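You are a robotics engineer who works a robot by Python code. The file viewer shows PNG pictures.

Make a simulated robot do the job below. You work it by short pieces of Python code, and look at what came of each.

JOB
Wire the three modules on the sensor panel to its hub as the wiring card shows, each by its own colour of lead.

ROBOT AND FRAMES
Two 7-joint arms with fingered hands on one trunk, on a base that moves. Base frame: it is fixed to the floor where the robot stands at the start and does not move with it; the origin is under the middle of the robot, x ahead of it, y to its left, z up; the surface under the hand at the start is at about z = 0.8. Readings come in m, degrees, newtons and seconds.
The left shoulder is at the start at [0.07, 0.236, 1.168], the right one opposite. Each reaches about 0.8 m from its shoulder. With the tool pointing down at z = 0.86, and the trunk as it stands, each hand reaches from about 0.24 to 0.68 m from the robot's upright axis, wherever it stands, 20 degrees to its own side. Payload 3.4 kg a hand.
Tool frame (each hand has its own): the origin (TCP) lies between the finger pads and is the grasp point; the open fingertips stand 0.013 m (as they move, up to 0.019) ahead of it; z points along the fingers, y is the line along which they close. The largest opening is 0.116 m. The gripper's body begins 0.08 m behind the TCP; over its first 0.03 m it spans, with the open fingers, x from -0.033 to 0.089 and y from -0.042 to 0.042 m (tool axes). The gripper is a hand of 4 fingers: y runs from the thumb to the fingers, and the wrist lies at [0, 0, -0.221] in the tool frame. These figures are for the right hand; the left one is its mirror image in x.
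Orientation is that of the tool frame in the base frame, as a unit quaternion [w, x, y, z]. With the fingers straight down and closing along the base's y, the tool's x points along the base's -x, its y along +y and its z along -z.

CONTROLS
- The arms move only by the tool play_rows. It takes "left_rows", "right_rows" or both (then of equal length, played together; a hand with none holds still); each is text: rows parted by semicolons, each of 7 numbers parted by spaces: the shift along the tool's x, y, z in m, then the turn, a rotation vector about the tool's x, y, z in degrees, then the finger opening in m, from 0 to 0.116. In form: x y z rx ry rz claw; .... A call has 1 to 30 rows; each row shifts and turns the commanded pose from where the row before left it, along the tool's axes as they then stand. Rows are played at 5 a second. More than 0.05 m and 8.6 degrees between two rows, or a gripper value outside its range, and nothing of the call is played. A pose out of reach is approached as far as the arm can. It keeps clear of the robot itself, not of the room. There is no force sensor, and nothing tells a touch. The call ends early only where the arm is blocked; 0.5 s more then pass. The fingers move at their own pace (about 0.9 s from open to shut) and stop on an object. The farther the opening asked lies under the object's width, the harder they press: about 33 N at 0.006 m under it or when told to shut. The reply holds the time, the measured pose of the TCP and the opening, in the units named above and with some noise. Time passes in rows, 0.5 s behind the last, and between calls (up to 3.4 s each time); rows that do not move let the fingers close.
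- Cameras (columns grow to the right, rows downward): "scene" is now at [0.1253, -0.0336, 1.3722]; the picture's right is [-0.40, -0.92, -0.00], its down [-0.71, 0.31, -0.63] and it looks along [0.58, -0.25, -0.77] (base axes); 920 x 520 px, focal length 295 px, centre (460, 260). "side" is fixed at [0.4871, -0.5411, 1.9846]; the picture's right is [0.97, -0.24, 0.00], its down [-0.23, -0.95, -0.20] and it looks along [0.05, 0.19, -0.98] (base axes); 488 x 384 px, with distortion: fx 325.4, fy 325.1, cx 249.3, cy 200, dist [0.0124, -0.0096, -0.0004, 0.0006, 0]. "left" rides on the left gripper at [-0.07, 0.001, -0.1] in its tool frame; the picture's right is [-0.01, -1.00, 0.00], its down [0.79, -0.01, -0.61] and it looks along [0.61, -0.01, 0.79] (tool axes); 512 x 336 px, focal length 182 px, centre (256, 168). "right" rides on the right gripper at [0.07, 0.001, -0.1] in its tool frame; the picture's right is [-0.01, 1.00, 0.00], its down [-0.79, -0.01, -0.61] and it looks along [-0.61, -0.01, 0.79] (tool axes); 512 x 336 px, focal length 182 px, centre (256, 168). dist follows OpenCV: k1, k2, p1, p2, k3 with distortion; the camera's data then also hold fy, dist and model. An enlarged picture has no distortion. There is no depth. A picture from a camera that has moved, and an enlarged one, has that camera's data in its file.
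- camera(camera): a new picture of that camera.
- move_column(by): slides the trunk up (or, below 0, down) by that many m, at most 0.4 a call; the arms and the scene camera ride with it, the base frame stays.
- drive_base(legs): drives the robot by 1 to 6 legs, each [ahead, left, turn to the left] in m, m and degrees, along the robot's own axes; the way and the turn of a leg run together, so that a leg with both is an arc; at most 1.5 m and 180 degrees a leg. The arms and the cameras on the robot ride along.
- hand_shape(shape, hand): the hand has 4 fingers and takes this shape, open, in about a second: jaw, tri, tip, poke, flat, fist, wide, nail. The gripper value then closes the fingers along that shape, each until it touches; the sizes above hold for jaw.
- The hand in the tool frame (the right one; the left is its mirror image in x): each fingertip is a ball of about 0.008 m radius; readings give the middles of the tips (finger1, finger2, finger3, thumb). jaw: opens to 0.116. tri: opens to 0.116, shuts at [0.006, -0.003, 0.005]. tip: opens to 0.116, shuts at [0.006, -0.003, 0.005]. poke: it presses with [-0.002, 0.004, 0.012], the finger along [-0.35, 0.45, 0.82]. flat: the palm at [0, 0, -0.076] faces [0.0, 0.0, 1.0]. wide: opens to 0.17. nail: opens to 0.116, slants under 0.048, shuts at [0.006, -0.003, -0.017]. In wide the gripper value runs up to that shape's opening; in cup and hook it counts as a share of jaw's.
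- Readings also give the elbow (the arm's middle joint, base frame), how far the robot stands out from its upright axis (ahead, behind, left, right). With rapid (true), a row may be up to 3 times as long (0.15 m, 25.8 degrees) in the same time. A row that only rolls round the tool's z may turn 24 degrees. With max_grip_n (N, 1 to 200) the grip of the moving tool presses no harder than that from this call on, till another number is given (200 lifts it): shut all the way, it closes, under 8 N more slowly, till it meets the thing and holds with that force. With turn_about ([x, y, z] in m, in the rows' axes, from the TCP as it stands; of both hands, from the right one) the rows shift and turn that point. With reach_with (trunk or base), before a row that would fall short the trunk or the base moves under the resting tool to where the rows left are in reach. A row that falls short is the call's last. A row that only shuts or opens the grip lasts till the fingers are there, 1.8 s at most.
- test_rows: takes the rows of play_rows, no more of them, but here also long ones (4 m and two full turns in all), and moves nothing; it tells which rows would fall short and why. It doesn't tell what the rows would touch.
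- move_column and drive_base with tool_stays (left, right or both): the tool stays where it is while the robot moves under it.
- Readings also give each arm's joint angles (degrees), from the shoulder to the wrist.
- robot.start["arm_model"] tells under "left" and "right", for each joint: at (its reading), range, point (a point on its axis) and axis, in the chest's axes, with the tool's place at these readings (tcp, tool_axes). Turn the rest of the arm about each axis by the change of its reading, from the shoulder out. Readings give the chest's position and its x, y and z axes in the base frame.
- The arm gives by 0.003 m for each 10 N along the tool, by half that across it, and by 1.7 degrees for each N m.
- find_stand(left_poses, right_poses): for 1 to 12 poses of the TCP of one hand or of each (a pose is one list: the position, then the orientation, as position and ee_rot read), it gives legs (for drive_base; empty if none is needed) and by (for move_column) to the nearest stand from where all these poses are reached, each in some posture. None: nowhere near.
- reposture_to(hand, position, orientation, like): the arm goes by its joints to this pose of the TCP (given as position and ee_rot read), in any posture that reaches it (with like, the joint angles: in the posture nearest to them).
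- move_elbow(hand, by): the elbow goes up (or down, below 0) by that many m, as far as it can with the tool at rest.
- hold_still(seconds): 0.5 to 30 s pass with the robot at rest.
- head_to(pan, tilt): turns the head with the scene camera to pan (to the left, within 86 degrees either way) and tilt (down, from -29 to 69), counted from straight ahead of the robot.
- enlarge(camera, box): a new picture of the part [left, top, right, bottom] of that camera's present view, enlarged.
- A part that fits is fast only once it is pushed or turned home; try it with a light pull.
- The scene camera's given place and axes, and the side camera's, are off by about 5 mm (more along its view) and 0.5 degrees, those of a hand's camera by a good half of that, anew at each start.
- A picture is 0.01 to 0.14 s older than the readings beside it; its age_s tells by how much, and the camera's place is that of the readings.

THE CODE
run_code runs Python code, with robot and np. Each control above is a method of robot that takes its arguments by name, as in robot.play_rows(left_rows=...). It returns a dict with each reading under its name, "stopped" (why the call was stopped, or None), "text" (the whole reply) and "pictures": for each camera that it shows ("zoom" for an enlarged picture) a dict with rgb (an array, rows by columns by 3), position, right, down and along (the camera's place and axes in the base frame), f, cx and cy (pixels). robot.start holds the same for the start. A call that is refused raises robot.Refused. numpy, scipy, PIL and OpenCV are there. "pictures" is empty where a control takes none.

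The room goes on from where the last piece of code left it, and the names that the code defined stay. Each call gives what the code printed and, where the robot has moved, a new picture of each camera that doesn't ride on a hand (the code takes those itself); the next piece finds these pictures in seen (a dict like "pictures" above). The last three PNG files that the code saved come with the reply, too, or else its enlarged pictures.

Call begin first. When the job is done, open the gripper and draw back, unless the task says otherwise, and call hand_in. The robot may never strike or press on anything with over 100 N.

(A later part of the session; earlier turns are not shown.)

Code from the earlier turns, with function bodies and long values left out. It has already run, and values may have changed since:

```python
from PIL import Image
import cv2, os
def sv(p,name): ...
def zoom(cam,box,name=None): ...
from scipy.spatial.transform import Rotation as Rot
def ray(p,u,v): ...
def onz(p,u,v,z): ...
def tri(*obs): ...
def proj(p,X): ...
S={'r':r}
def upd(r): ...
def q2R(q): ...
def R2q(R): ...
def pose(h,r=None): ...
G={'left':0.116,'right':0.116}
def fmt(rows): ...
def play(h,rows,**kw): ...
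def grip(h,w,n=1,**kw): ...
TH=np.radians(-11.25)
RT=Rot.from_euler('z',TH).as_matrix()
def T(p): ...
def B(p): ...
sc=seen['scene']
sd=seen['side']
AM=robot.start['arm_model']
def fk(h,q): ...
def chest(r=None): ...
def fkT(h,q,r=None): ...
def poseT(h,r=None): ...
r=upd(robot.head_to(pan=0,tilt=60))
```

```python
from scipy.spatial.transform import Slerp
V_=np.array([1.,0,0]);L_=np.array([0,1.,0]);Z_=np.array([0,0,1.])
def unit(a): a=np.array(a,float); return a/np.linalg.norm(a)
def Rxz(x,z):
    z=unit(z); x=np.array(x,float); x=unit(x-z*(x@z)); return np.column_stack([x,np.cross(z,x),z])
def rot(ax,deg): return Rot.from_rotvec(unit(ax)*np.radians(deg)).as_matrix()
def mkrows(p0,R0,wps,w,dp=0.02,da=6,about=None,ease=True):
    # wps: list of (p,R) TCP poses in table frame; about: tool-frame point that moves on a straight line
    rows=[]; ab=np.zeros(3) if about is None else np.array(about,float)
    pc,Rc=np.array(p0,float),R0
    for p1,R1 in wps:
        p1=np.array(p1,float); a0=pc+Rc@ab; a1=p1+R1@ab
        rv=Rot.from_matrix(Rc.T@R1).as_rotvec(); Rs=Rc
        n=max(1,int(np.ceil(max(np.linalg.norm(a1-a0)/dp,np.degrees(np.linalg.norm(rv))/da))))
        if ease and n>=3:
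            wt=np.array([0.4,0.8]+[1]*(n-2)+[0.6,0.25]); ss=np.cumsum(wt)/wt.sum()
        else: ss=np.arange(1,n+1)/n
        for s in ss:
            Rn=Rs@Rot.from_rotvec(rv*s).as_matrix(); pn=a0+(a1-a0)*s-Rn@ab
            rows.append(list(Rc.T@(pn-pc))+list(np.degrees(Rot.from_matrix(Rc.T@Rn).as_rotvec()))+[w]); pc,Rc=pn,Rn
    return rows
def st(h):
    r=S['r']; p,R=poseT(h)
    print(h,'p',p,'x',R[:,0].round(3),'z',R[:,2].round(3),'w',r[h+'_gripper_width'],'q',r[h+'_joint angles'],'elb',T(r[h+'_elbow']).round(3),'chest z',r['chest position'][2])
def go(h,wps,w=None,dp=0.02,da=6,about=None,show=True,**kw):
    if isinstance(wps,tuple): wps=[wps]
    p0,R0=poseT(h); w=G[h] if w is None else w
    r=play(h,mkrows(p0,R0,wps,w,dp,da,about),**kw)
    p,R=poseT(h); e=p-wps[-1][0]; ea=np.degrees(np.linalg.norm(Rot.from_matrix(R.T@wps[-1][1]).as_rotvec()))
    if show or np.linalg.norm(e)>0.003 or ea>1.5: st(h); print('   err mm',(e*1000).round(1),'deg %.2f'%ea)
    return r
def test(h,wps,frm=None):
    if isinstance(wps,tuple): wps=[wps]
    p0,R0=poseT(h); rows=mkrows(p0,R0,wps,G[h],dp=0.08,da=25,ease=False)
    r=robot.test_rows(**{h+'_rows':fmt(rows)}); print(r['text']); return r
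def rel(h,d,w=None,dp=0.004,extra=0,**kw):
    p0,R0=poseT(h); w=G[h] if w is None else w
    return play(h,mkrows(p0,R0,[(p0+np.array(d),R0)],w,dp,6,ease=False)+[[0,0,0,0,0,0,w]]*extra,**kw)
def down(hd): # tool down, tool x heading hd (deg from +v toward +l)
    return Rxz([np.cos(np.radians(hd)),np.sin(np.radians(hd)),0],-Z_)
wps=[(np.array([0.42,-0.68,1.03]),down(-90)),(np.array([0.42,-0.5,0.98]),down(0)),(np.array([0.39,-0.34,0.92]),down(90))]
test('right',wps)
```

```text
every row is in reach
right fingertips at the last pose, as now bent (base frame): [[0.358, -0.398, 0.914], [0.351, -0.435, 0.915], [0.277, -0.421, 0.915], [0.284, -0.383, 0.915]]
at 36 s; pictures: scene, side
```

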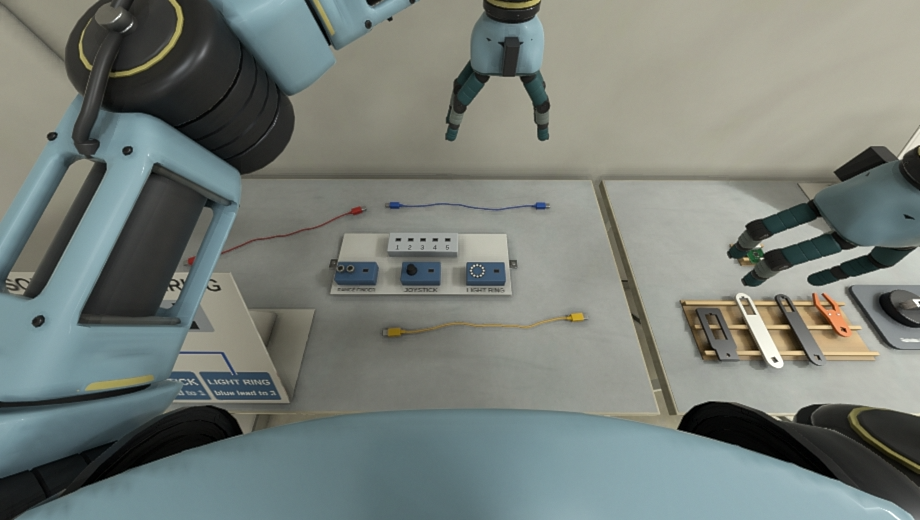

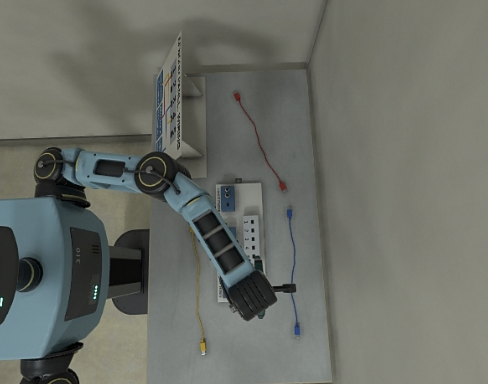

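```python
def toT(p):
    q=dict(p)
    for k in ('position','right','down','along'): q[k]=RT.T@np.array(p[k],float)
    return q
def cam(c): return toT(robot.camera(camera=c)['pictures'][c])
SZ={'scene':(920,520),'side':(488,384),'left':(512,336),'right':(512,336)}
def zoomat(c,X,mag=6,name=None,full=None):
    f=full or cam(c); u,v=proj(f,X); W,H=SZ[c]; w,h=W/mag/2,H/mag/2
    u=min(max(u,w),W-w); v=min(max(v,h),H-h)
    p=toT(zoom(c,[round(u-w),round(v-h),round(u+w),round(v+h)]))
    if name: sv(p,name)
    return p
SK={'1':T([0.5369,-0.3913,0.8355]),'2':T([0.5312,-0.4207,0.8355]),'3':T([0.5253,-0.4503,0.835]),'4':T([0.5195,-0.4799,0.835]),'5':T([0.5134,-0.5093,0.835]),'J':T([0.4368,-0.4566,0.836]),'R':T([0.465,-0.315,0.835]),'L':T([0.4065,-0.611,0.835])}
print(SK)
ref_scene=zoomat('scene',[0.55,-0.35,0.83],mag=4.5,name='a.png')
go('left',[(np.array([0.56,-0.44,1.08]),down(135)),(np.array([0.56,-0.38,0.95]),down(90))])
p=cam('left'); sv(p,'b.png'); print({k:proj(p,X).round(0) for k,X in SK.items()})
zoomat('left',SK['3'],name='c.png');
```

```text
{'1': array([ 0.6029, -0.279 ,  0.8355]), '2': array([ 0.6031, -0.309 ,  0.8355]), '3': array([ 0.6031, -0.3392,  0.835 ]), '4': array([ 0.6031, -0.3693,  0.835 ]), '5': array([ 0.6029, -0.3994,  0.835 ]), 'J': array([ 0.5175, -0.3626,  0.836 ]), 'R': array([ 0.5175, -0.2182,  0.835 ]), 'L': array([ 0.5179, -0.52  ,  0.835 ])}
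left p [ 0.5613 -0.3771  0.9498] x [-0.001  1.     0.001] z [-0.004  0.001 -1.   ] w 0.1156 q [85.6, 22.4, -96.1, 88.7, -93.8, 82.2, -113.4] elb [ 0.414 -0.114  1.215] chest z 1.238
   err mm [ 1.3  2.9 -0.2] deg 0.26
{'1': array([227., 171.]), '2': array([225., 154.]), '3': array([223., 134.]), '4': array([221., 111.]), '5': array([218.,  84.]), 'J': array([292., 118.]), 'R': array([281., 199.]), 'L': array([ 321., -102.])}
at 42 s; pictures: scene, side, a.png, b.png, c.png
```

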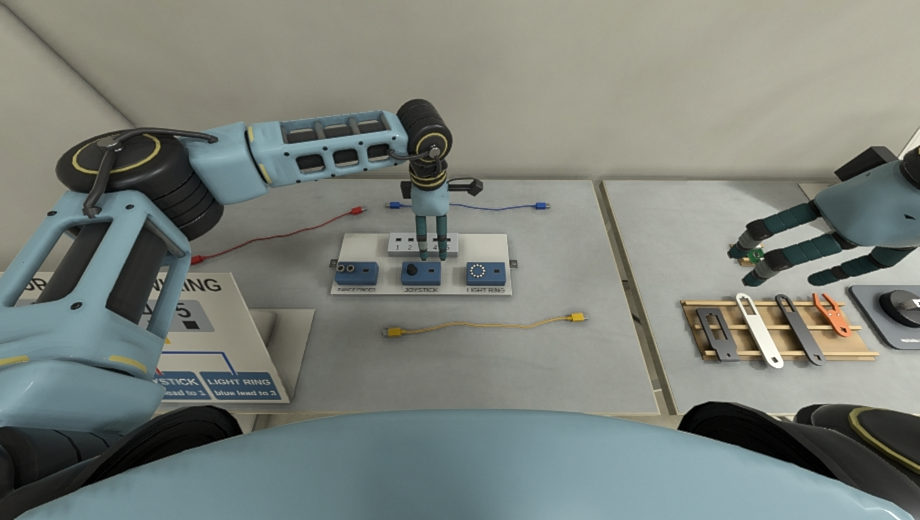

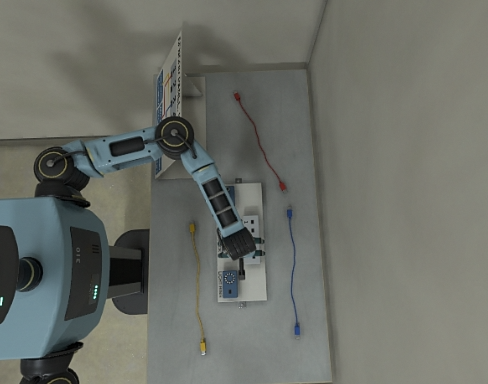

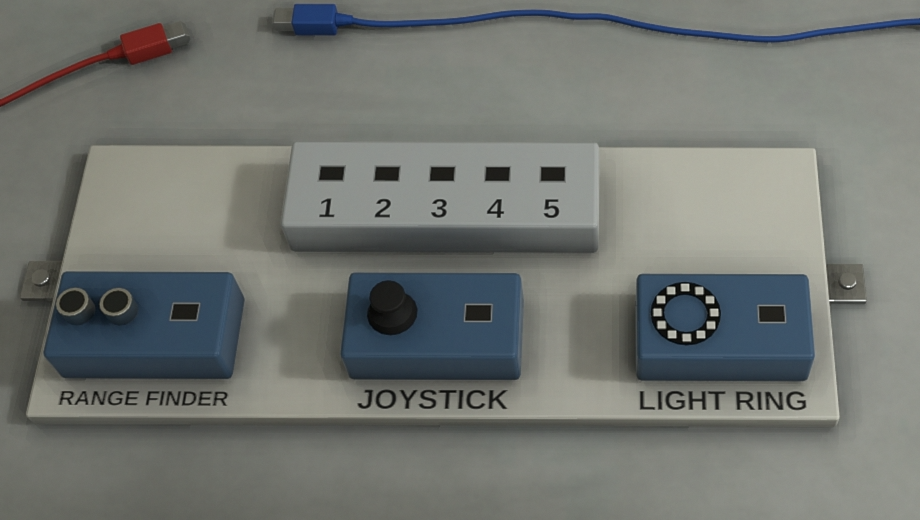

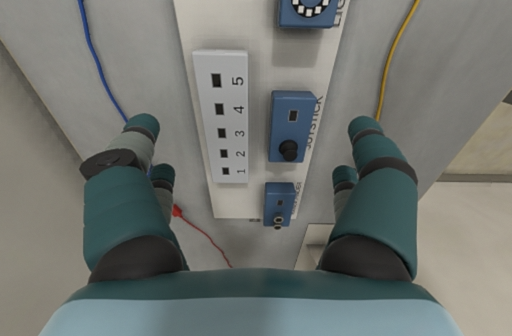

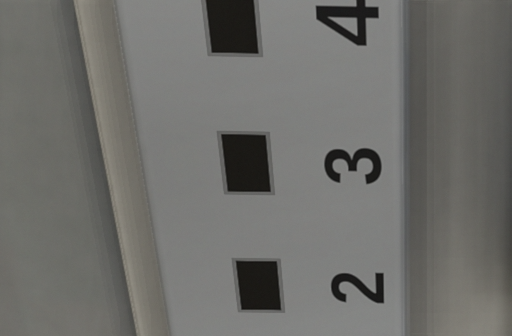

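```python
from scipy import ndimage as ndi
from scipy.optimize import least_squares
def backz(p,uv,z):
    uv=np.atleast_2d(uv).astype(float)
    d=p['along'][None]+((uv[:,0]-p['cx'])/p['f'])[:,None]*p['right'][None]+((uv[:,1]-p['cy'])/p['f'])[:,None]*p['down'][None]
    return p['position'][None]+d*((z-p['position'][2])/d[:,2])[:,None]
def rectify(p,c,half=0.02,res=0.0001,ax=V_,ay=L_):
    n=int(round(2*half/res)); g=(np.arange(n)-(n-1)/2)*res
    X=np.array(c)[None,None]-g[:,None,None]*ax[None,None]-g[None,:,None]*ay[None,None]
    d=X-p['position']; z=d@p['along']
    mx=(p['cx']+p['f']*(d@p['right'])/z).astype(np.float32); my=(p['cy']+p['f']*(d@p['down'])/z).astype(np.float32)
    return cv2.remap(p['rgb'],mx,my,cv2.INTER_LINEAR,borderValue=(255,0,255)),X
def findsock(p,X0):
    im,X=rectify(p,X0,half=0.018,res=0.0001); g=im.astype(float).mean(2)
    c=g[130:230,130:230]; lo=np.percentile(c,8); m=(g<lo+0.35*(np.percentile(g,70)-lo))&(im[...,2].astype(int)-im[...,0]<14)
    m=ndi.binary_opening(m,iterations=3); lab,n=ndi.label(m); best=None
    for i in range(1,n+1):
        mm=lab==i; a=mm.sum()*0.01
        if 85<a<175:
            P=X[mm]; ext=(P.max(0)-P.min(0))[:2]*1000
            if a/(ext[0]*ext[1])>0.85 and 11<ext[1]<16.5: best=(P.mean(0),ext,a)
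    return best
OBS={'left':[],'right':[]}
def survey(h,keys=None):
    upd(robot.hold_still(seconds=0.5)); f=cam(h)
    for k in keys or SK:
        u,v=proj(f,SK[k])
        if not(30<u<482 and 25<v<265): continue
        p=zoomat(h,SK[k],full=f,mag=5); b=findsock(p,SK[k])
        if b is None: continue
        d=b[0]-p['position']; xy=np.array([d@p['right'],d@p['down']])/(d@p['along'])
        OBS[h].append((k,p['position'],np.column_stack([p['right'],p['down'],p['along']]),xy)); print(' ',k,((b[0]-SK[k])*1000).round(1),b[1].round(1),end=';')
    print()
survey('left')
for p_,R_ in [([0.56,-0.47,0.93],down(90)),([0.53,-0.50,0.90],down(80)),([0.58,-0.34,0.89],down(90)),([0.52,-0.25,0.89],down(90)),([0.56,-0.32,0.93],down(130)),([0.53,-0.40,0.93],down(180)),([0.52,-0.44,0.96],down(200))]:
    go('left',(np.array(p_),R_)); survey('left')
```

```text
1 [ 2.4 -0.  -0. ] [ 9.2 13.4];  2 [ 1.8 -1.1 -0. ] [ 9.3 13.4];  3 [ 1.6 -1.7 -0. ] [ 9.3 13.4];  4 [ 1.2 -2.6 -0. ] [ 9.4 13.4];  5 [ 1.  -3.7 -0. ] [ 9.2 13.4];  J [-1.1 -2.5 -0. ] [ 9.  13.1];  R [ 0.6  8.8 -0. ] [ 9.  12.6];
left p [ 0.5589 -0.4702  0.9289] x [-0.004  1.    -0.002] z [-0.001 -0.002 -1.   ] w 0.1156 q [82.8, 4.2, -96.4, 72.8, -94.8, 81.1, -110.7] elb [ 0.426 -0.196  1.202] chest z 1.238
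   err mm [-1.1 -0.2 -1.1] deg 0.24
  1 [ 0.4  3.2 -0. ] [ 9.3 13.3];  2 [-0.   2.2 -0. ] [ 9.2 13.2];  3 [-0.2  2.  -0. ] [ 9.3 13.3];  4 [-0.6  1.2 -0. ] [ 9.3 13.4];  5 [-0.6  0.1 -0. ] [ 9.3 13.3];  J [-2.8  0.6 -0. ] [ 9.  12.8];  R [-1.4 11.8 -0. ] [ 9.2 12.4];  L [-4.9  3.5 -0. ] [ 9.1 13.3];
left p [ 0.53   -0.5005  0.9011] x [0.175 0.984 0.006] z [ 0.003  0.006 -1.   ] w 0.1156 q [80.1, -0.6, -99.1, 72.3, -97.2, 78.6, -115.8] elb [ 0.418 -0.222  1.19 ] chest z 1.238
   err mm [ 0.  -0.5  1.1] deg 0.38
  1 [ 3.7  6.5 -0. ] [ 9.4 13.3];  2 [ 3.2  5.3 -0. ] [ 9.4 13.3];  3 [ 3.2  5.1 -0. ] [ 9.3 13.5];  4 [ 2.8  4.  -0. ] [ 9.4 13.6];  5 [ 2.8  2.8 -0. ] [ 9.4 13.7];  J [-0.3  3.3 -0. ] [ 9.  12.9];  L [-2.4  5.3 -0. ] [ 9.2 13.3];
left p [ 0.5793 -0.3408  0.8892] x [ 0.002  1.    -0.004] z [ 0.002 -0.004 -1.   ] w 0.1156 q [80.6, 25.3, -99.7, 83.8, -97.2, 75.1, -120.2] elb [ 0.408 -0.095  1.189] chest z 1.2387
   err mm [-0.7 -0.8 -0.8] deg 0.28
  1 [ 0.9 -0.3 -0. ] [ 9.5 13.6];  2 [ 0.4 -1.6 -0. ] [ 9.5 13.5];  3 [ 0.1 -2.5 -0. ] [ 9.4 13.6];  4 [-0.3 -3.8 -0. ] [ 9.4 13.5];  5 [-0.5 -5.3 -0. ] [ 9.4 13.6];  J [-3.3 -3.5 -0. ] [ 9.3 13.3];  R [-1.7  9.2 -0. ] [ 9.1 13. ];
left p [ 0.519  -0.2482  0.8892] x [0.001 1.    0.003] z [-0.003  0.003 -1.   ] w 0.1156 q [81.4, 47.2, -102.3, 106.3, -101.3, 74.0, -119.0] elb [ 0.353 -0.008  1.2  ] chest z 1.2379
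   err mm [-1.   1.8 -0.8] deg 0.23
  1 [ 3.7 -3.6 -0. ] [ 9.4 13.5];  2 [ 3.2 -5.  -0. ] [ 9.4 13.6];  R [ 1.   5.9 -0. ] [ 9.3 13.2];
left p [ 0.5621 -0.322   0.9311] x [-0.645  0.764  0.   ] z [ 0.003  0.003 -1.   ] w 0.1156 q [84.9, 32.1, -97.9, 94.1, -95.5, 79.7, -77.2] elb [ 0.397 -0.07   1.209] chest z 1.2346
   err mm [ 2.1 -2.   1.1] deg 0.31
  1 [ 2.4 -0.2 -0. ] [ 9.3 13.4];  2 [ 2.  -1.3 -0. ] [ 9.2 13.3];  3 [ 1.6 -2.1 -0. ] [ 9.3 13.4];  4 [ 1.3 -3.1 -0. ] [ 9.3 13.4];  J [-0.8 -2.7 -0. ] [ 9.  13.1];  R [ 0.2  8.5 -0. ] [ 9.  12.9];
left p [ 0.5294 -0.3997  0.9301] x [-1.     0.002  0.002] z [-0.002  0.002 -1.   ] w 0.1156 q [82.6, 21.0, -95.8, 93.5, -97.4, 81.9, -16.8] elb [ 0.414 -0.123  1.199] chest z 1.2346
   err mm [-0.6  0.3  0.1] deg 0.20
  J [-0.6  1.6 -0. ] [ 9.  13.2];  R [ 0.5 11.9 -0. ] [ 9.3 12.2];
left p [ 0.5211 -0.4402  0.9595] x [-0.938 -0.347  0.002] z [-0.001 -0.004 -1.   ] w 0.1156 q [84.3, 14.4, -92.8, 90.9, -95.6, 85.6, 7.0] elb [ 0.421 -0.149  1.206] chest z 1.2346
   err mm [ 1.1 -0.2 -0.5] deg 0.40
  J [-2.1  4.3 -0. ] [ 9.  13.2];  L [-4.3  6.3 -0. ] [ 9.1 13.1];
at 60 s; pictures: scene, side, 127_zoom.png, 131_zoom.png, 132_zoom.png
```

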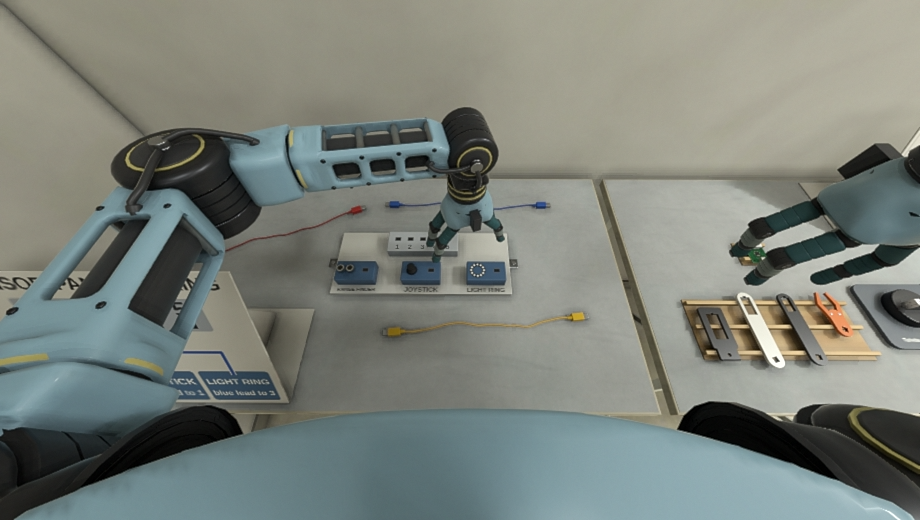

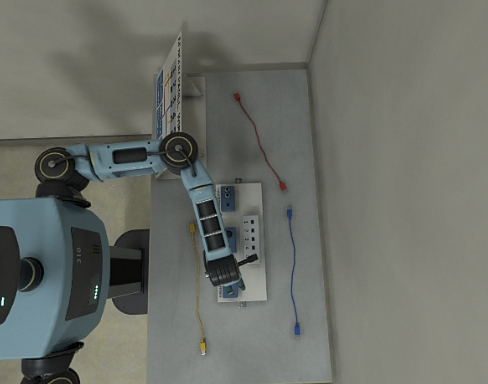

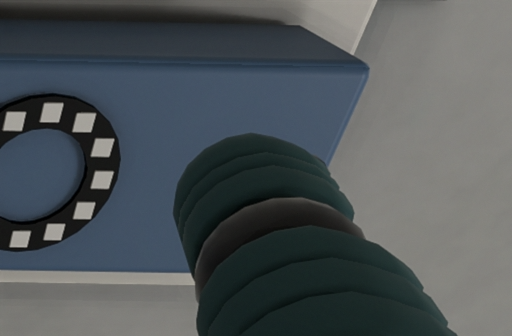

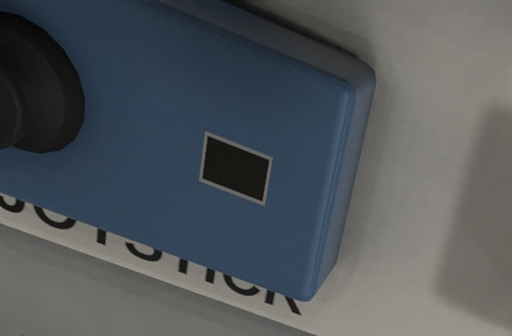

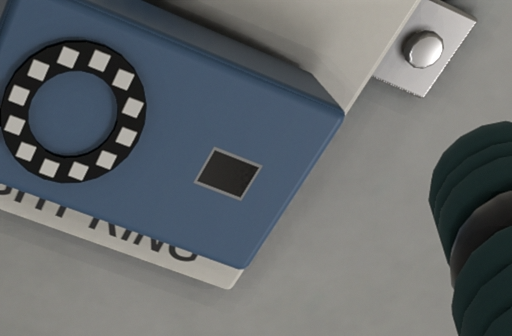

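```python
keys=list(SK)
def bundle(hs):
    x0=np.concatenate([np.concatenate([SK[k][:2] for k in keys]),[0.838,0.838],np.zeros(6*len(hs))])
    def pts(x): return {k:np.array([x[2*i],x[2*i+1],x[16] if k in '12345' else x[17]]) for i,k in enumerate(keys)}
    def res(x,pr=True):
        P=pts(x); out=[]
        for j,h in enumerate(hs):
            c=x[18+6*j:24+6*j]; dR=Rot.from_rotvec(c[3:]).as_matrix()
            for k,o,C,xy in OBS[h]:
                d=(C@dR).T@(P[k]-(o+C@c[:3])); out+=list((d[:2]-xy*d[2])*1000)
            if pr: out+=list(c[:3]/0.003*0.7)+list(c[3:]/0.006*0.7)
        return np.array(out)
    s=least_squares(res,x0,x_scale=0.001); P=pts(s.x)
    return P,{h:s.x[18+6*j:24+6*j] for j,h in enumerate(hs)},res(s.x,False).reshape(-1,2)
P,CC,rr=bundle(['left'])
print(P); print(CC['left'][:3]*1000,np.degrees(CC['left'][3:])); print('rms',rr.std())
last=None
for (k,o,C,xy),e in zip(OBS['left'],rr):
    if last is None or np.linalg.norm(o-last)>0.01: print(); print(o,end=' ')
    print(k,e.round(1),end=' '); last=o
print()
ps_=[]
for i in range(6):
    r=upd(robot.hold_still(seconds=0.5)); f=cam('left'); print(poseT('left')[0],f['position'],f['along'],r['robot x, y, heading'],r['chest position'])
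```

```text
{'1': array([ 0.6015, -0.281 ,  0.8426]), '2': array([ 0.6011, -0.311 ,  0.8426]), '3': array([ 0.6008, -0.3411,  0.8426]), '4': array([ 0.6005, -0.3711,  0.8426]), '5': array([ 0.6   , -0.4011,  0.8426]), 'J': array([ 0.5155, -0.3638,  0.8427]), 'R': array([ 0.5173, -0.2145,  0.8427]), 'L': array([ 0.5134, -0.5134,  0.8427])}
[1.6328 3.3185 1.8482] [ 0.037  -0.0066  0.1505]
rms 0.5405779125406136

[ 0.5627 -0.4482  1.0486] 1 [ 0.8 -0.1] 2 [ 0.7 -0.1] 3 [ 0.7 -0.1] 4 [ 0.6 -0.1] 5 [ 0.7 -0.1] J [0.4 0. ] R [ 0.9 -0.5] 
[ 0.5586 -0.5405  1.0279] 1 [-1.1  0.3] 2 [-1.1  0.3] 3 [-1.2  0.1] 4 [-1.2 -0. ] 5 [-1.  -0.1] J [-1.   0.2] R [-1.   0.5] L [-0.7  0.3] 
[ 0.5188 -0.5693  0.9991] 1 [ 0.9 -0.1] 2 [ 0.8 -0.1] 3 [ 0.7 -0.3] 4 [ 0.7 -0.4] 5 [ 0.7 -0.5] J [ 0.9 -0.3] L [ 1.  -0.5] 
[ 0.5799 -0.4108  0.9883] 1 [-0.3  0.3] 2 [-0.3  0.3] 3 [-0.4  0.2] 4 [-0.5  0.2] 5 [-0.4  0.3] J [-0.6  0.3] R [-0.   0.1] 
[ 0.5207 -0.3201  0.9883] 1 [-0.5 -0.3] 2 [-0.5 -0.2] R [-0.4 -0.6] 
[ 0.6077 -0.3752  1.0291] 1 [0.3 0.2] 2 [0.2 0.2] 3 [0.2 0.1] 4 [0.2 0.2] J [0.  0.3] R [0.4 0.1] 
[ 0.5999 -0.3981  1.0278] J [-0.2  0.5] R [-0.7  0.6] 
[ 0.5855 -0.414   1.0591] J [ 1.  -0.4] L [ 0.2 -0.4] 
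[ 0.521  -0.4403  0.9594] [ 0.5855 -0.414   1.0591] [-0.5682 -0.2179 -0.7935] [-0.0036, -0.4386, -11.1] [-0.0017, -0.4392, 1.2346]
[ 0.521  -0.4403  0.9594] [ 0.5855 -0.414   1.0591] [-0.5682 -0.2179 -0.7935] [-0.0036, -0.4386, -11.1] [-0.0017, -0.4392, 1.2346]
[ 0.521  -0.4403  0.9594] [ 0.5855 -0.414   1.0591] [-0.5682 -0.2179 -0.7935] [-0.0036, -0.4386, -11.1] [-0.0017, -0.4392, 1.2346]
[ 0.521  -0.4403  0.9594] [ 0.5855 -0.414   1.0591] [-0.5682 -0.2179 -0.7935] [-0.0036, -0.4386, -11.1] [-0.0017, -0.4392, 1.2346]
[ 0.521  -0.4403  0.9594] [ 0.5855 -0.414   1.0591] [-0.5682 -0.2178 -0.7935] [-0.0036, -0.4386, -11.1] [-0.0017, -0.4392, 1.2346]
[ 0.521  -0.4403  0.9594] [ 0.5855 -0.414   1.0591] [-0.5682 -0.2178 -0.7935] [-0.0036, -0.4386, -11.1] [-0.0017, -0.4392, 1.2346]
at 63 s; pictures: scene, side
```

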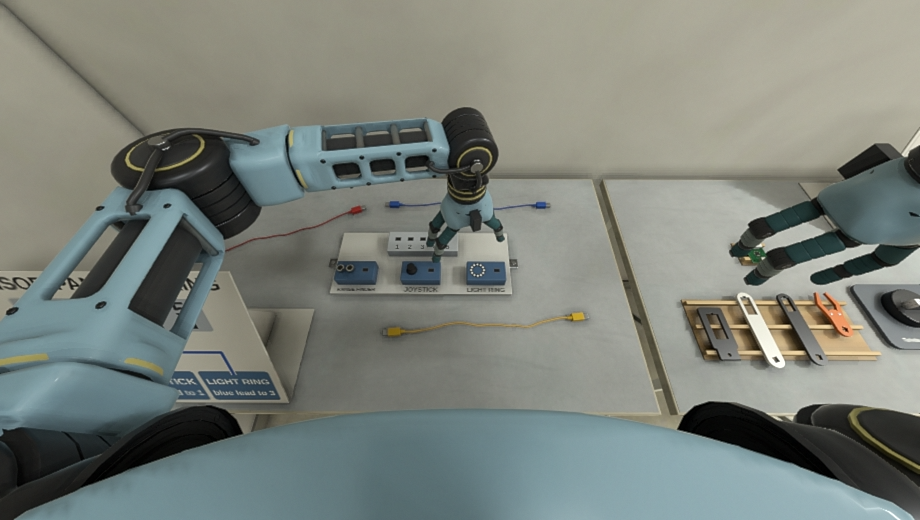

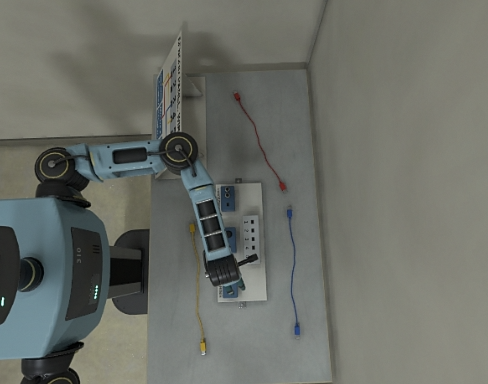

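```python
# re-express table frame so that it is square with the panel
RT_old=RT; TH=np.radians(-12.0); RT=Rot.from_euler('z',TH).as_matrix(); D=RT.T@RT_old
OBS['left']=[(k,D@o,D@C,xy) for k,o,C,xy in OBS['left']]
SK={k:D@P[k] for k in keys}; print(SK)
CMD={h:poseT(h) for h in ('left','right')}; NG={'left':1,'right':1}
def fuse(h,gain=None):
    p,R=poseT(h); pc,Rc=CMD[h]; e=p-pc; ev=Rot.from_matrix(Rc.T@R).as_rotvec()
    if np.linalg.norm(e)>0.005 or np.degrees(np.linalg.norm(ev))>1.5:
        CMD[h]=(p,R); NG[h]=1
    else:
        NG[h]+=1; g=max(1/NG[h],0.1) if gain is None else gain
        CMD[h]=(pc+g*e,Rc@Rot.from_rotvec(g*ev).as_matrix())
    return e,np.degrees(ev)
def go(h,wps,w=None,dp=0.02,da=6,about=None,show=True,gain=None,extra=0,**kw):
    if isinstance(wps,tuple): wps=[wps]
    p0,R0=CMD[h]; w=G[h] if w is None else w
    r=play(h,mkrows(p0,R0,wps,w,dp,da,about)+[[0,0,0,0,0,0,w]]*extra,**kw)
    CMD[h]=(np.array(wps[-1][0],float),wps[-1][1]); e,ev=fuse(h,gain)
    if show or np.linalg.norm(e)>0.003 or np.linalg.norm(ev)>1.5: st(h); print('   err mm',(e*1000).round(1),'deg',ev.round(2))
    return r
def rel(h,d,w=None,dp=0.004,show=False,**kw):
    p0,R0=CMD[h]; return go(h,(p0+np.array(d,float),R0),w=w,dp=dp,show=show,gain=0,**kw)
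for p_,R_ in [([0.56,-0.36,0.92],rot(V_,-30)@down(90)),([0.56,-0.42,0.92],rot(V_,-15)@down(90)),([0.55,-0.38,0.92],rot(L_,-35)@down(90)),([0.55,-0.36,0.92],rot(L_,-45)@down(180)),([0.53,-0.40,0.91],rot(L_,-30)@down(180)),([0.56,-0.34,0.93],rot(V_,-35)@down(120))]:
    go('left',(np.array(p_),R_)); survey('left')
P,CC,rr=bundle(['left'])
print(P); print(CC['left'][:3]*1000,np.degrees(CC['left'][3:])); print('rms',rr.std())
go('left',(np.array([0.56,-0.22,1.17]),down(150)))
```

```text
{'1': array([ 0.6051, -0.2731,  0.8426]), '2': array([ 0.6052, -0.3031,  0.8426]), '3': array([ 0.6052, -0.3332,  0.8426]), '4': array([ 0.6053, -0.3632,  0.8426]), '5': array([ 0.6052, -0.3932,  0.8426]), 'J': array([ 0.5202, -0.357 ,  0.8427]), 'R': array([ 0.5201, -0.2077,  0.8427]), 'L': array([ 0.5201, -0.5067,  0.8427])}
left p [ 0.5593 -0.3576  0.9204] x [-0.005  0.866 -0.5  ] z [ 0.002 -0.5   -0.866] w 0.1156 q [73.3, 42.6, -90.8, 96.6, -83.3, 56.0, -133.4] elb [ 0.362 -0.024  1.177] chest z 1.2377
   err mm [-0.7  2.4  0.4] deg [-0.1   0.   -0.29]
  1 [ 2.3 -1.9 -0. ] [ 9. 13.];  2 [ 2.4 -2.1 -0. ] [ 9.  12.9];  3 [ 2.4 -2.2 -0. ] [ 9. 13.];  4 [ 2.5 -2.5 -0. ] [ 8.9 13. ];  5 [ 2.6 -2.8 -0. ] [ 9.  13.1];  J [ 1.8 -2.9  0. ] [ 8.7 12.7];
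left p [ 0.5595 -0.4209  0.9205] x [-0.     0.966 -0.259] z [ 0.005 -0.259 -0.966] w 0.1156 q [81.8, 23.7, -97.5, 89.5, -91.3, 65.4, -115.8] elb [ 0.408 -0.102  1.195] chest z 1.2369
   err mm [-0.5 -0.9  0.5] deg [-0.27 -0.01 -0.01]
  1 [ 0.8 -3.  -0. ] [ 8.9 12.8];  2 [ 0.9 -3.  -0. ] [ 8.9 12.7];  3 [ 0.9 -2.7 -0. ] [ 8.9 12.8];  4 [ 1.1 -2.7 -0. ] [ 9.  12.9];  5 [ 1.2 -2.7 -0. ] [ 8.9 12.9];  J [ 1.1 -3.2  0. ] [ 8.6 12.5];  L [ 1.8 -3.6  0. ] [ 8.7 12.8];
left p [ 0.5489 -0.3817  0.9206] x [-0.002  1.    -0.001] z [ 0.576  0.    -0.817] w 0.1156 q [87.1, 24.6, -112.7, 116.2, -140.0, 75.7, -75.2] elb [ 0.41  -0.092  1.214] chest z 1.2369
   err mm [-1.1 -1.7  0.6] deg [-0.18  0.02 -0.16]
  1 [ 0.6 -2.4 -0. ] [ 8.9 12.8];  2 [ 0.6 -2.5 -0. ] [ 8.9 12.9];  3 [ 0.6 -2.5 -0. ] [ 8.9 12.9];  4 [ 0.6 -2.6 -0. ] [ 8.9 12.9];  5 [ 0.7 -2.7 -0. ] [ 8.9 12.9];  J [ 0.4 -3.   0. ] [ 8.8 12.7];  R [ 0.3 -1.7  0. ] [ 8.6 12.3];
left p [ 0.5501 -0.3597  0.9199] x [-0.71   0.007 -0.705] z [ 0.705 -0.001 -0.71 ] w 0.1156 q [67.2, 32.8, -100.9, 121.0, -164.1, 84.7, 7.2] elb [ 0.374 -0.061  1.139] chest z 1.2377
   err mm [ 0.1  0.3 -0.1] deg [0.06 0.2  0.4 ]
  1 [ 2.2  2.3 -0. ] [ 9.  13.1];  2 [ 2.3  1.9 -0. ] [ 8.9 13.1];  3 [ 2.3  1.7 -0. ] [ 9.  13.1];  4 [ 2.4  1.4 -0. ] [ 9. 13.];  5 [ 2.6  1.1 -0. ] [ 9.  13.1];  J [1.6 0.9 0. ] [ 8.7 12.6];
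left p [ 0.5293 -0.4     0.9101] x [-0.866  0.006 -0.501] z [ 0.501  0.005 -0.866] w 0.1156 q [67.0, 24.6, -94.4, 113.8, -145.0, 86.7, 1.7] elb [ 0.392 -0.099  1.136] chest z 1.2376
   err mm [-0.7  0.   0.1] deg [-0.28 -0.04  0.32]
  1 [ 3.6  2.1 -0. ] [ 9. 13.];  2 [ 3.7  1.9 -0. ] [ 9. 13.];  3 [ 3.7  1.9 -0. ] [ 8.9 13. ];  4 [ 3.8  1.7 -0. ] [ 8.9 13. ];  5 [ 4.   1.6 -0. ] [ 9.  12.9];  J [3.5 1.2 0. ] [ 8.7 12.7];  R [3.  2.3 0. ] [ 8.7 12.8];
left p [ 0.5593 -0.3394  0.9309] x [-0.499  0.711 -0.496] z [-0.    -0.572 -0.82 ] w 0.1156 q [70.3, 47.7, -86.9, 97.3, -77.8, 55.3, -111.0] elb [ 0.343 -0.007  1.171] chest z 1.2376
   err mm [-0.7  0.6  0.9] deg [-0.02  0.08  0.07]
  2 [ 3.  -2.9 -0. ] [ 8.8 12.7];  3 [ 3.5 -1.8 -0. ] [ 8.9 12.8];  4 [ 3.6 -1.7 -0. ] [ 8.9 12.8];  5 [ 3.8 -1.7 -0. ] [ 8.9 12.8];  L [ 4.8 -2.   0. ] [ 8.7 12.6];
{'1': array([ 0.6053, -0.2731,  0.8413]), '2': array([ 0.6052, -0.3032,  0.8413]), '3': array([ 0.6054, -0.3331,  0.8413]), '4': array([ 0.6055, -0.3631,  0.8413]), '5': array([ 0.6055, -0.393 ,  0.8413]), 'J': array([ 0.5204, -0.357 ,  0.8412]), 'R': array([ 0.5202, -0.2074,  0.8412]), 'L': array([ 0.5206, -0.5067,  0.8412])}
[1.6065 2.4945 2.9718] [ 0.0449 -0.0639  0.0567]
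rms 0.5385043345712479
left p [ 0.5599 -0.2196  1.1711] x [-0.867  0.499 -0.001] z [-0.001 -0.004 -1.   ] w 0.1156 q [107.6, 45.5, -85.7, 94.7, -75.7, 105.2, -69.3] elb [ 0.352 -0.012  1.303] chest z 1.2378
   err mm [-0.1  0.4  1.1] deg [ 0.21 -0.08 -0.06]
at 86 s; pictures: scene, side, 205_zoom.png, 206_zoom.png, 207_zoom.png
```

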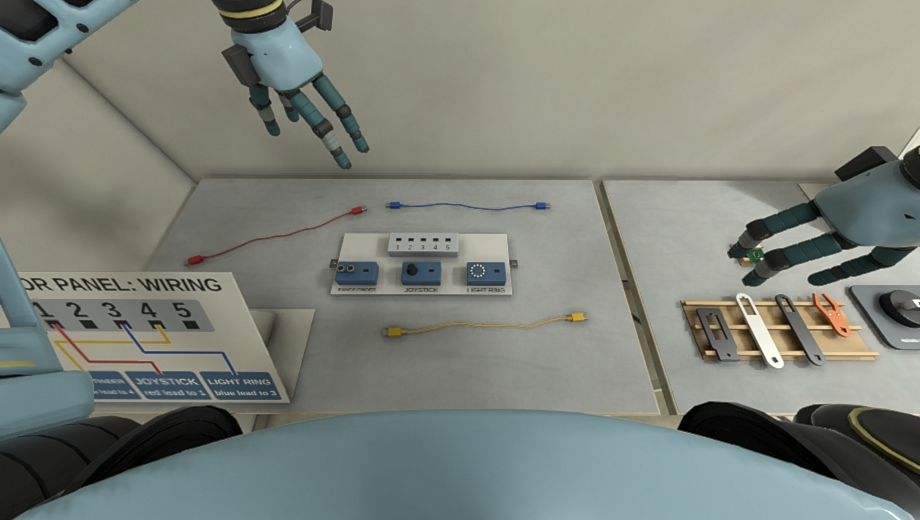

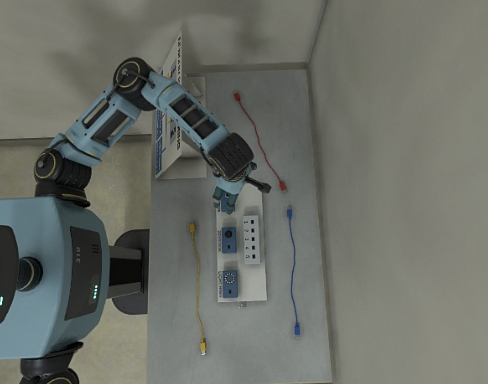

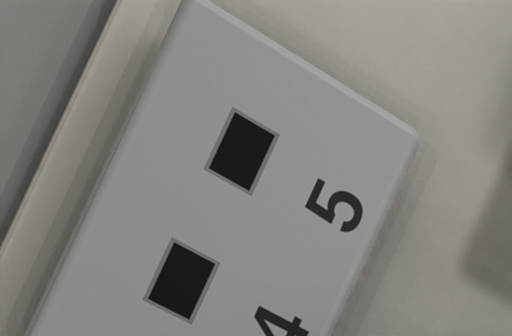

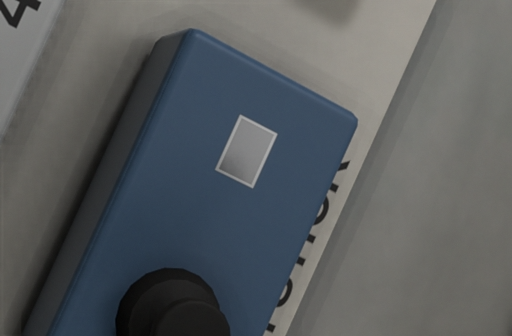

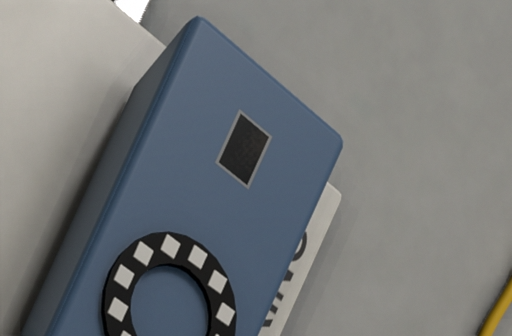

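```python
SK=dict(P)
grip('right',0.116)
go('right',[(np.array([0.46,-0.66,1.03]),down(-110)),(np.array([0.54,-0.42,0.93]),down(-90))]); survey('right')
for p_,R_ in [([0.55,-0.36,0.90],down(-90)),([0.56,-0.38,0.92],rot(V_,35)@down(-90)),([0.55,-0.40,0.92],rot(L_,-35)@down(-90)),([0.55,-0.38,0.92],rot(L_,-30)@down(-140)),([0.55,-0.38,0.92],down(-60)),([0.55,-0.36,0.92],rot(L_,-35)@down(0)),([0.52,-0.37,0.92],rot(L_,-20)@down(50)),([0.53,-0.36,0.92],down(90))]:
    go('right',(np.array(p_),R_)); survey('right')
P,CC,rr=bundle(['left','right'])
print(P); 
for h in CC: print(h,CC[h][:3]*1000,np.degrees(CC[h][3:]))
print('rms',rr.std())
```

```text
right p [ 0.5408 -0.4191  0.9306] x [-0. -1.  0.] z [ 0.  0. -1.] w 0.1157 q [73.0, 15.2, -84.3, 88.1, -106.5, 90.5, 73.0] elb [ 0.426 -0.701  1.159] chest z 1.2343
   err mm [0.8 0.9 0.6] deg [0.   0.   0.02]
  1 [-1.5  5.3  0. ] [ 9.3 13.4];  2 [-1.1  5.   0. ] [ 9.3 13.2];  3 [-0.9  4.5  0. ] [ 9.2 13.2];  4 [-0.5  3.9  0. ] [ 9.2 13.2];  5 [-0.1  3.5  0. ] [ 9.2 13.3];  J [-1.9  2.8  0. ] [ 9.  13.1];  R [-3.6  5.3  0. ] [ 8.9 12.7];
right p [ 0.5507 -0.3595  0.8992] x [-0.    -1.     0.003] z [ 0.    -0.003 -1.   ] w 0.1157 q [71.4, 1.5, -86.6, 71.1, -108.6, 86.7, 70.5] elb [ 0.422 -0.636  1.149] chest z 1.2343
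   err mm [ 0.7  0.5 -0.8] deg [0.02 0.16 0.02]
  1 [-1.5  3.6  0. ] [ 9.3 13.2];  2 [-1.   3.2  0. ] [ 9.3 13.3];  3 [-0.8  2.5  0. ] [ 9.3 13.3];  4 [-0.4  1.9  0. ] [ 9.2 13.3];  5 [0.  1.3 0. ] [ 9.2 13.2];  J [-2.   0.7  0. ] [ 9.1 13.1];  R [-4.   3.7  0. ] [ 9. 13.];
right p [ 0.5597 -0.3789  0.9207] x [ 0.001 -0.821 -0.571] z [-0.002  0.571 -0.821] w 0.1157 q [58.2, 27.3, -72.9, 91.3, -99.2, 61.8, 55.7] elb [ 0.383 -0.76   1.107] chest z 1.2343
   err mm [-0.3  1.1  0.7] deg [-0.12  0.17 -0.05]
  1 [0.2 7.  0. ] [ 9.4 13.4];  2 [0.6 6.6 0. ] [ 9.4 13.3];  3 [0.8 5.8 0. ] [ 9.3 13.5];  4 [1.1 5.  0. ] [ 9.3 13.4];  5 [1.5 4.2 0. ] [ 9.4 13.4];  J [-1.1  3.5  0. ] [ 9. 13.];  R [-2.4  6.4  0. ] [ 9.  12.7];
right p [ 0.5499 -0.4014  0.919 ] x [-0. -1.  0.] z [ 0.576 -0.    -0.817] w 0.1157 q [67.1, 16.0, -93.5, 107.0, -149.3, 89.5, 94.2] elb [ 0.41  -0.705  1.13 ] chest z 1.2343
   err mm [-0.1 -1.4 -1. ] deg [ 0.17  0.03 -0.  ]
  1 [-2.4  2.3  0. ] [ 9.3 13.1];  2 [-1.9  2.2  0. ] [ 9.1 13.1];  3 [-1.7  1.9  0. ] [ 9.2 13.2];  4 [-1.3  1.6  0. ] [ 9.2 13.1];  5 [-0.9  1.2  0. ] [ 9.2 13.2];  J [-2.4  0.7  0. ] [ 9. 13.];  R [-4.  2.  0.] [ 9.  12.7];
right p [ 0.551  -0.3797  0.9201] x [-0.664 -0.643 -0.382] z [ 0.498  0.002 -0.867] w 0.1157 q [61.3, 11.4, -85.8, 100.7, -148.0, 92.0, 136.9] elb [ 0.402 -0.685  1.107] chest z 1.238
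   err mm [1.  0.3 0.1] deg [-0.19  0.04  0.02]
  1 [0.6 2.6 0. ] [ 9.3 13.3];  2 [1.2 2.4 0. ] [ 9.3 13.2];  3 [1.5 2.  0. ] [ 9.3 13.2];  4 [2.  1.4 0. ] [ 9.4 13.2];  5 [2.5 0.9 0. ] [ 9.3 13.2];  J [0.4 0.5 0. ] [ 9.1 13.1];
right p [ 0.551  -0.3802  0.9198] x [ 0.5   -0.866 -0.002] z [-0.002  0.001 -1.   ] w 0.1157 q [72.9, 6.5, -85.8, 77.4, -107.1, 88.3, 41.5] elb [ 0.422 -0.662  1.16 ] chest z 1.238
   err mm [ 1.  -0.2 -0.2] deg [-0.07 -0.09  0.02]
  2 [-0.7  2.6  0. ] [ 9.1 13.2];  3 [-0.5  2.1  0. ] [ 9.2 13.2];  4 [-0.2  1.7  0. ] [ 9.2 13.1];  5 [0.2 1.3 0. ] [ 9.1 13.1];  J [-1.2  0.6  0. ] [ 9. 13.];  R [-2.9  3.   0. ] [ 8.9 13. ];
right p [ 0.55   -0.3591  0.9187] x [ 0.819 -0.004  0.574] z [ 0.574 -0.004 -0.819] w 0.1157 q [83.1, 4.2, -108.2, 98.7, -135.4, 80.6, 16.7] elb [ 0.432 -0.652  1.196] chest z 1.238
   err mm [-0.   0.9 -1.3] deg [-0.25  0.02  0.2 ]
  1 [-2.2  2.   0. ] [ 9.2 13.1];  2 [-1.8  2.   0. ] [ 9.2 13.2];  3 [-1.5  1.6  0. ] [ 9.2 13.2];  4 [-1.1  1.3  0. ] [ 9.1 13.1];  5 [-0.7  1.   0. ] [ 9.2 13.2];  J [-1.9  0.1  0. ] [ 8.9 12.9];
right p [ 0.5193 -0.3704  0.9194] x [0.601 0.769 0.219] z [ 0.338  0.004 -0.941] w 0.1157 q [90.7, 6.0, -109.8, 99.4, -113.6, 72.9, -38.9] elb [ 0.437 -0.659  1.229] chest z 1.238
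   err mm [-0.7 -0.4 -0.6] deg [ 0.33  0.03 -0.23]
  3 [0.8 1.3 0. ] [ 9.2 13.2];  4 [1.1 0.9 0. ] [ 9.2 13.1];  5 [1.5 0.6 0. ] [ 9.2 13.1];  J [ 0.2 -0.1  0. ] [ 9. 13.];
right p [ 0.5308 -0.3591  0.9193] x [-0.002  1.     0.003] z [-0.003  0.003 -1.   ] w 0.1157 q [87.5, 2.6, -104.2, 78.7, -89.6, 75.3, -102.8] elb [ 0.432 -0.641  1.218] chest z 1.238
   err mm [ 0.8  0.9 -0.7] deg [ 0.18  0.14 -0.14]
  2 [1.6 0.9 0. ] [ 9.3 13.4];  3 [1.8 0.  0. ] [ 9.3 13.3];  4 [ 2.2 -0.8  0. ] [ 9.3 13.4];  5 [ 2.5 -1.5  0. ] [ 9.3 13.4];  J [ 0.  -1.9  0. ] [ 9.1 13.2];
{'1': array([ 0.6051, -0.2728,  0.842 ]), '2': array([ 0.6052, -0.3029,  0.842 ]), '3': array([ 0.6053, -0.3327,  0.842 ]), '4': array([ 0.6054, -0.3627,  0.842 ]), '5': array([ 0.6054, -0.3927,  0.842 ]), 'J': array([ 0.5203, -0.3568,  0.8419]), 'R': array([ 0.52  , -0.2073,  0.8419]), 'L': array([ 0.5206, -0.5065,  0.8419])}
left [1.6243 2.9977 2.4167] [ 0.0513 -0.0719  0.0084]
right [ 0.1607 -1.0303  1.5958] [ 0.1423 -0.3528  0.6134]
rms 0.6335990384924267
at 120 s; pictures: scene, side, 296_zoom.png, 297_zoom.png, 298_zoom.png
```

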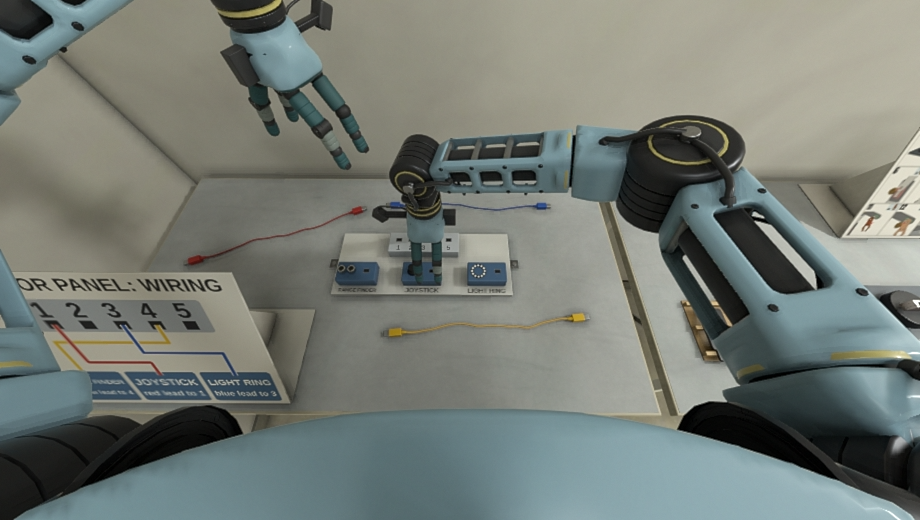

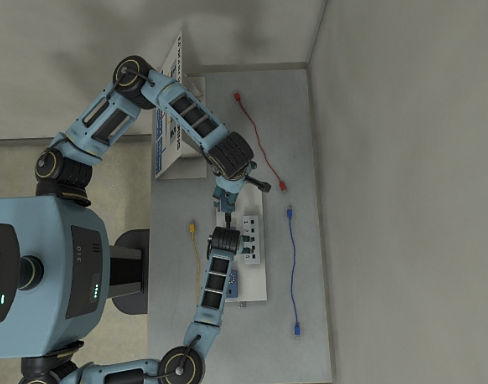

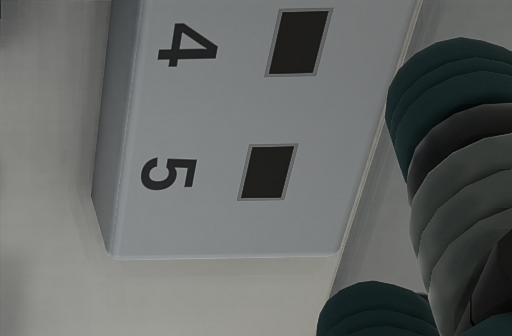

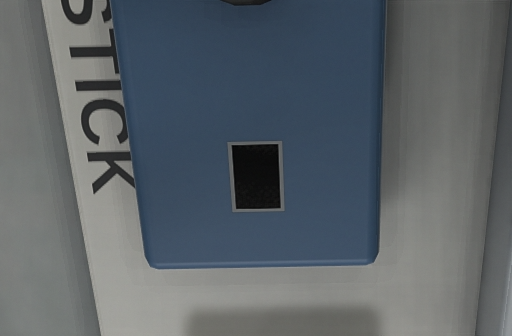

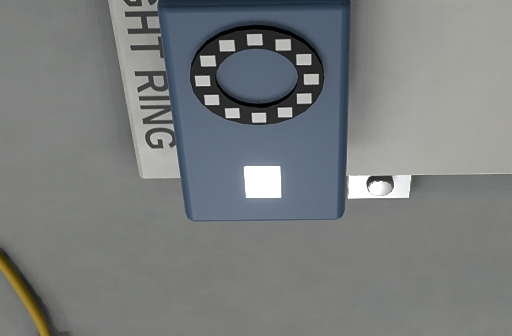

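```python
SK=dict(P)
MT={}
for h in ('left','right'):
    f=cam(h); p,R=poseT(h); C=np.column_stack([f['right'],f['down'],f['along']])
    o=f['position']+C@CC[h][:3]; C2=C@Rot.from_rotvec(CC[h][3:]).as_matrix()
    MT[h]=(R.T@(o-p),Rot.from_matrix(R.T@C2).as_matrix()); print(h,R.T@(f['position']-p),MT[h])
def fixcam(c,q):
    if c in MT:
        p,R=CMD[c]; o,C=MT[c]; q['position']=p+R@o; C=R@C
        q['right'],q['down'],q['along']=C[:,0],C[:,1],C[:,2]; q['tool']=(p.copy(),R.copy())
    return q
def cam(c): return fixcam(c,toT(robot.camera(camera=c)['pictures'][c]))
def zoomat(c,X,mag=6,name=None,full=None):
    f=full or cam(c); u,v=proj(f,X); W,H=SZ[c]; w,h=W/mag/2,H/mag/2
    u=min(max(u,w),W-w); v=min(max(v,h),H-h)
    p=fixcam(c,toT(zoom(c,[round(u-w),round(v-h),round(u+w),round(v+h)])))
    if name: sv(p,name)
    return p
def big(p,s=2): return cv2.resize(p['rgb'] if isinstance(p,dict) else p,None,fx=s,fy=s,interpolation=cv2.INTER_CUBIC)
def save(im,name): Image.fromarray(im).save(name)
Y1=np.array([0.385,-0.281,0.812])
go('right',(np.array([0.385,-0.27,0.87]),down(90)))
v1=zoomat('right',Y1,mag=6); save(big(v1),'a.png')
go('right',(np.array([0.42,-0.28,0.87]),rot(L_,-25)@down(45)))
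v2=zoomat('right',Y1,mag=6); save(big(v2),'b.png')
go('right',(np.array([0.385,-0.35,0.86]),down(90)))
v3=zoomat('right',Y1,mag=4); save(big(v3),'c.png')
```

```text
left [-0.0691  0.0011 -0.0978] (array([-0.0652, -0.0005, -0.0977]), array([[-0.0071,  0.7944,  0.6073],
       [-1.    , -0.005 , -0.0052],
       [-0.0011, -0.6073,  0.7944]]))
right [ 0.0692 -0.0003 -0.1025] (array([ 0.0691, -0.0001, -0.1006]), array([[-0.0242, -0.7956, -0.6053],
       [ 0.9997, -0.0199, -0.0138],
       [-0.001 , -0.6054,  0.7959]]))
right p [ 0.3854 -0.2709  0.8686] x [-0.003  1.    -0.   ] z [-0.003 -0.    -1.   ] w 0.1157 q [80.9, -15.0, -109.4, 82.9, -97.0, 72.1, -78.5] elb [ 0.414 -0.563  1.188] chest z 1.2382
   err mm [ 0.4 -0.9 -1.4] deg [ 0.16 -0.02 -0.14]
right p [ 0.4188 -0.2792  0.8697] x [0.642 0.706 0.297] z [ 0.42  -0.001 -0.907] w 0.1157 q [80.5, -16.9, -113.8, 91.2, -123.4, 80.6, -16.0] elb [ 0.407 -0.552  1.181] chest z 1.2355
   err mm [-1.2  0.8 -0.3] deg [ 0.07 -0.14  0.05]
right p [ 0.3859 -0.3505  0.8603] x [-0.004  1.     0.002] z [ 0.004  0.002 -1.   ] w 0.1157 q [82.6, 0.0, -112.6, 100.9, -102.6, 69.5, -74.6] elb [ 0.431 -0.629  1.195] chest z 1.2408
   err mm [ 0.9 -0.5  0.3] deg [-0.23  0.11 -0.23]
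at 128 s; pictures: scene, side, a.png, b.png, c.png
```

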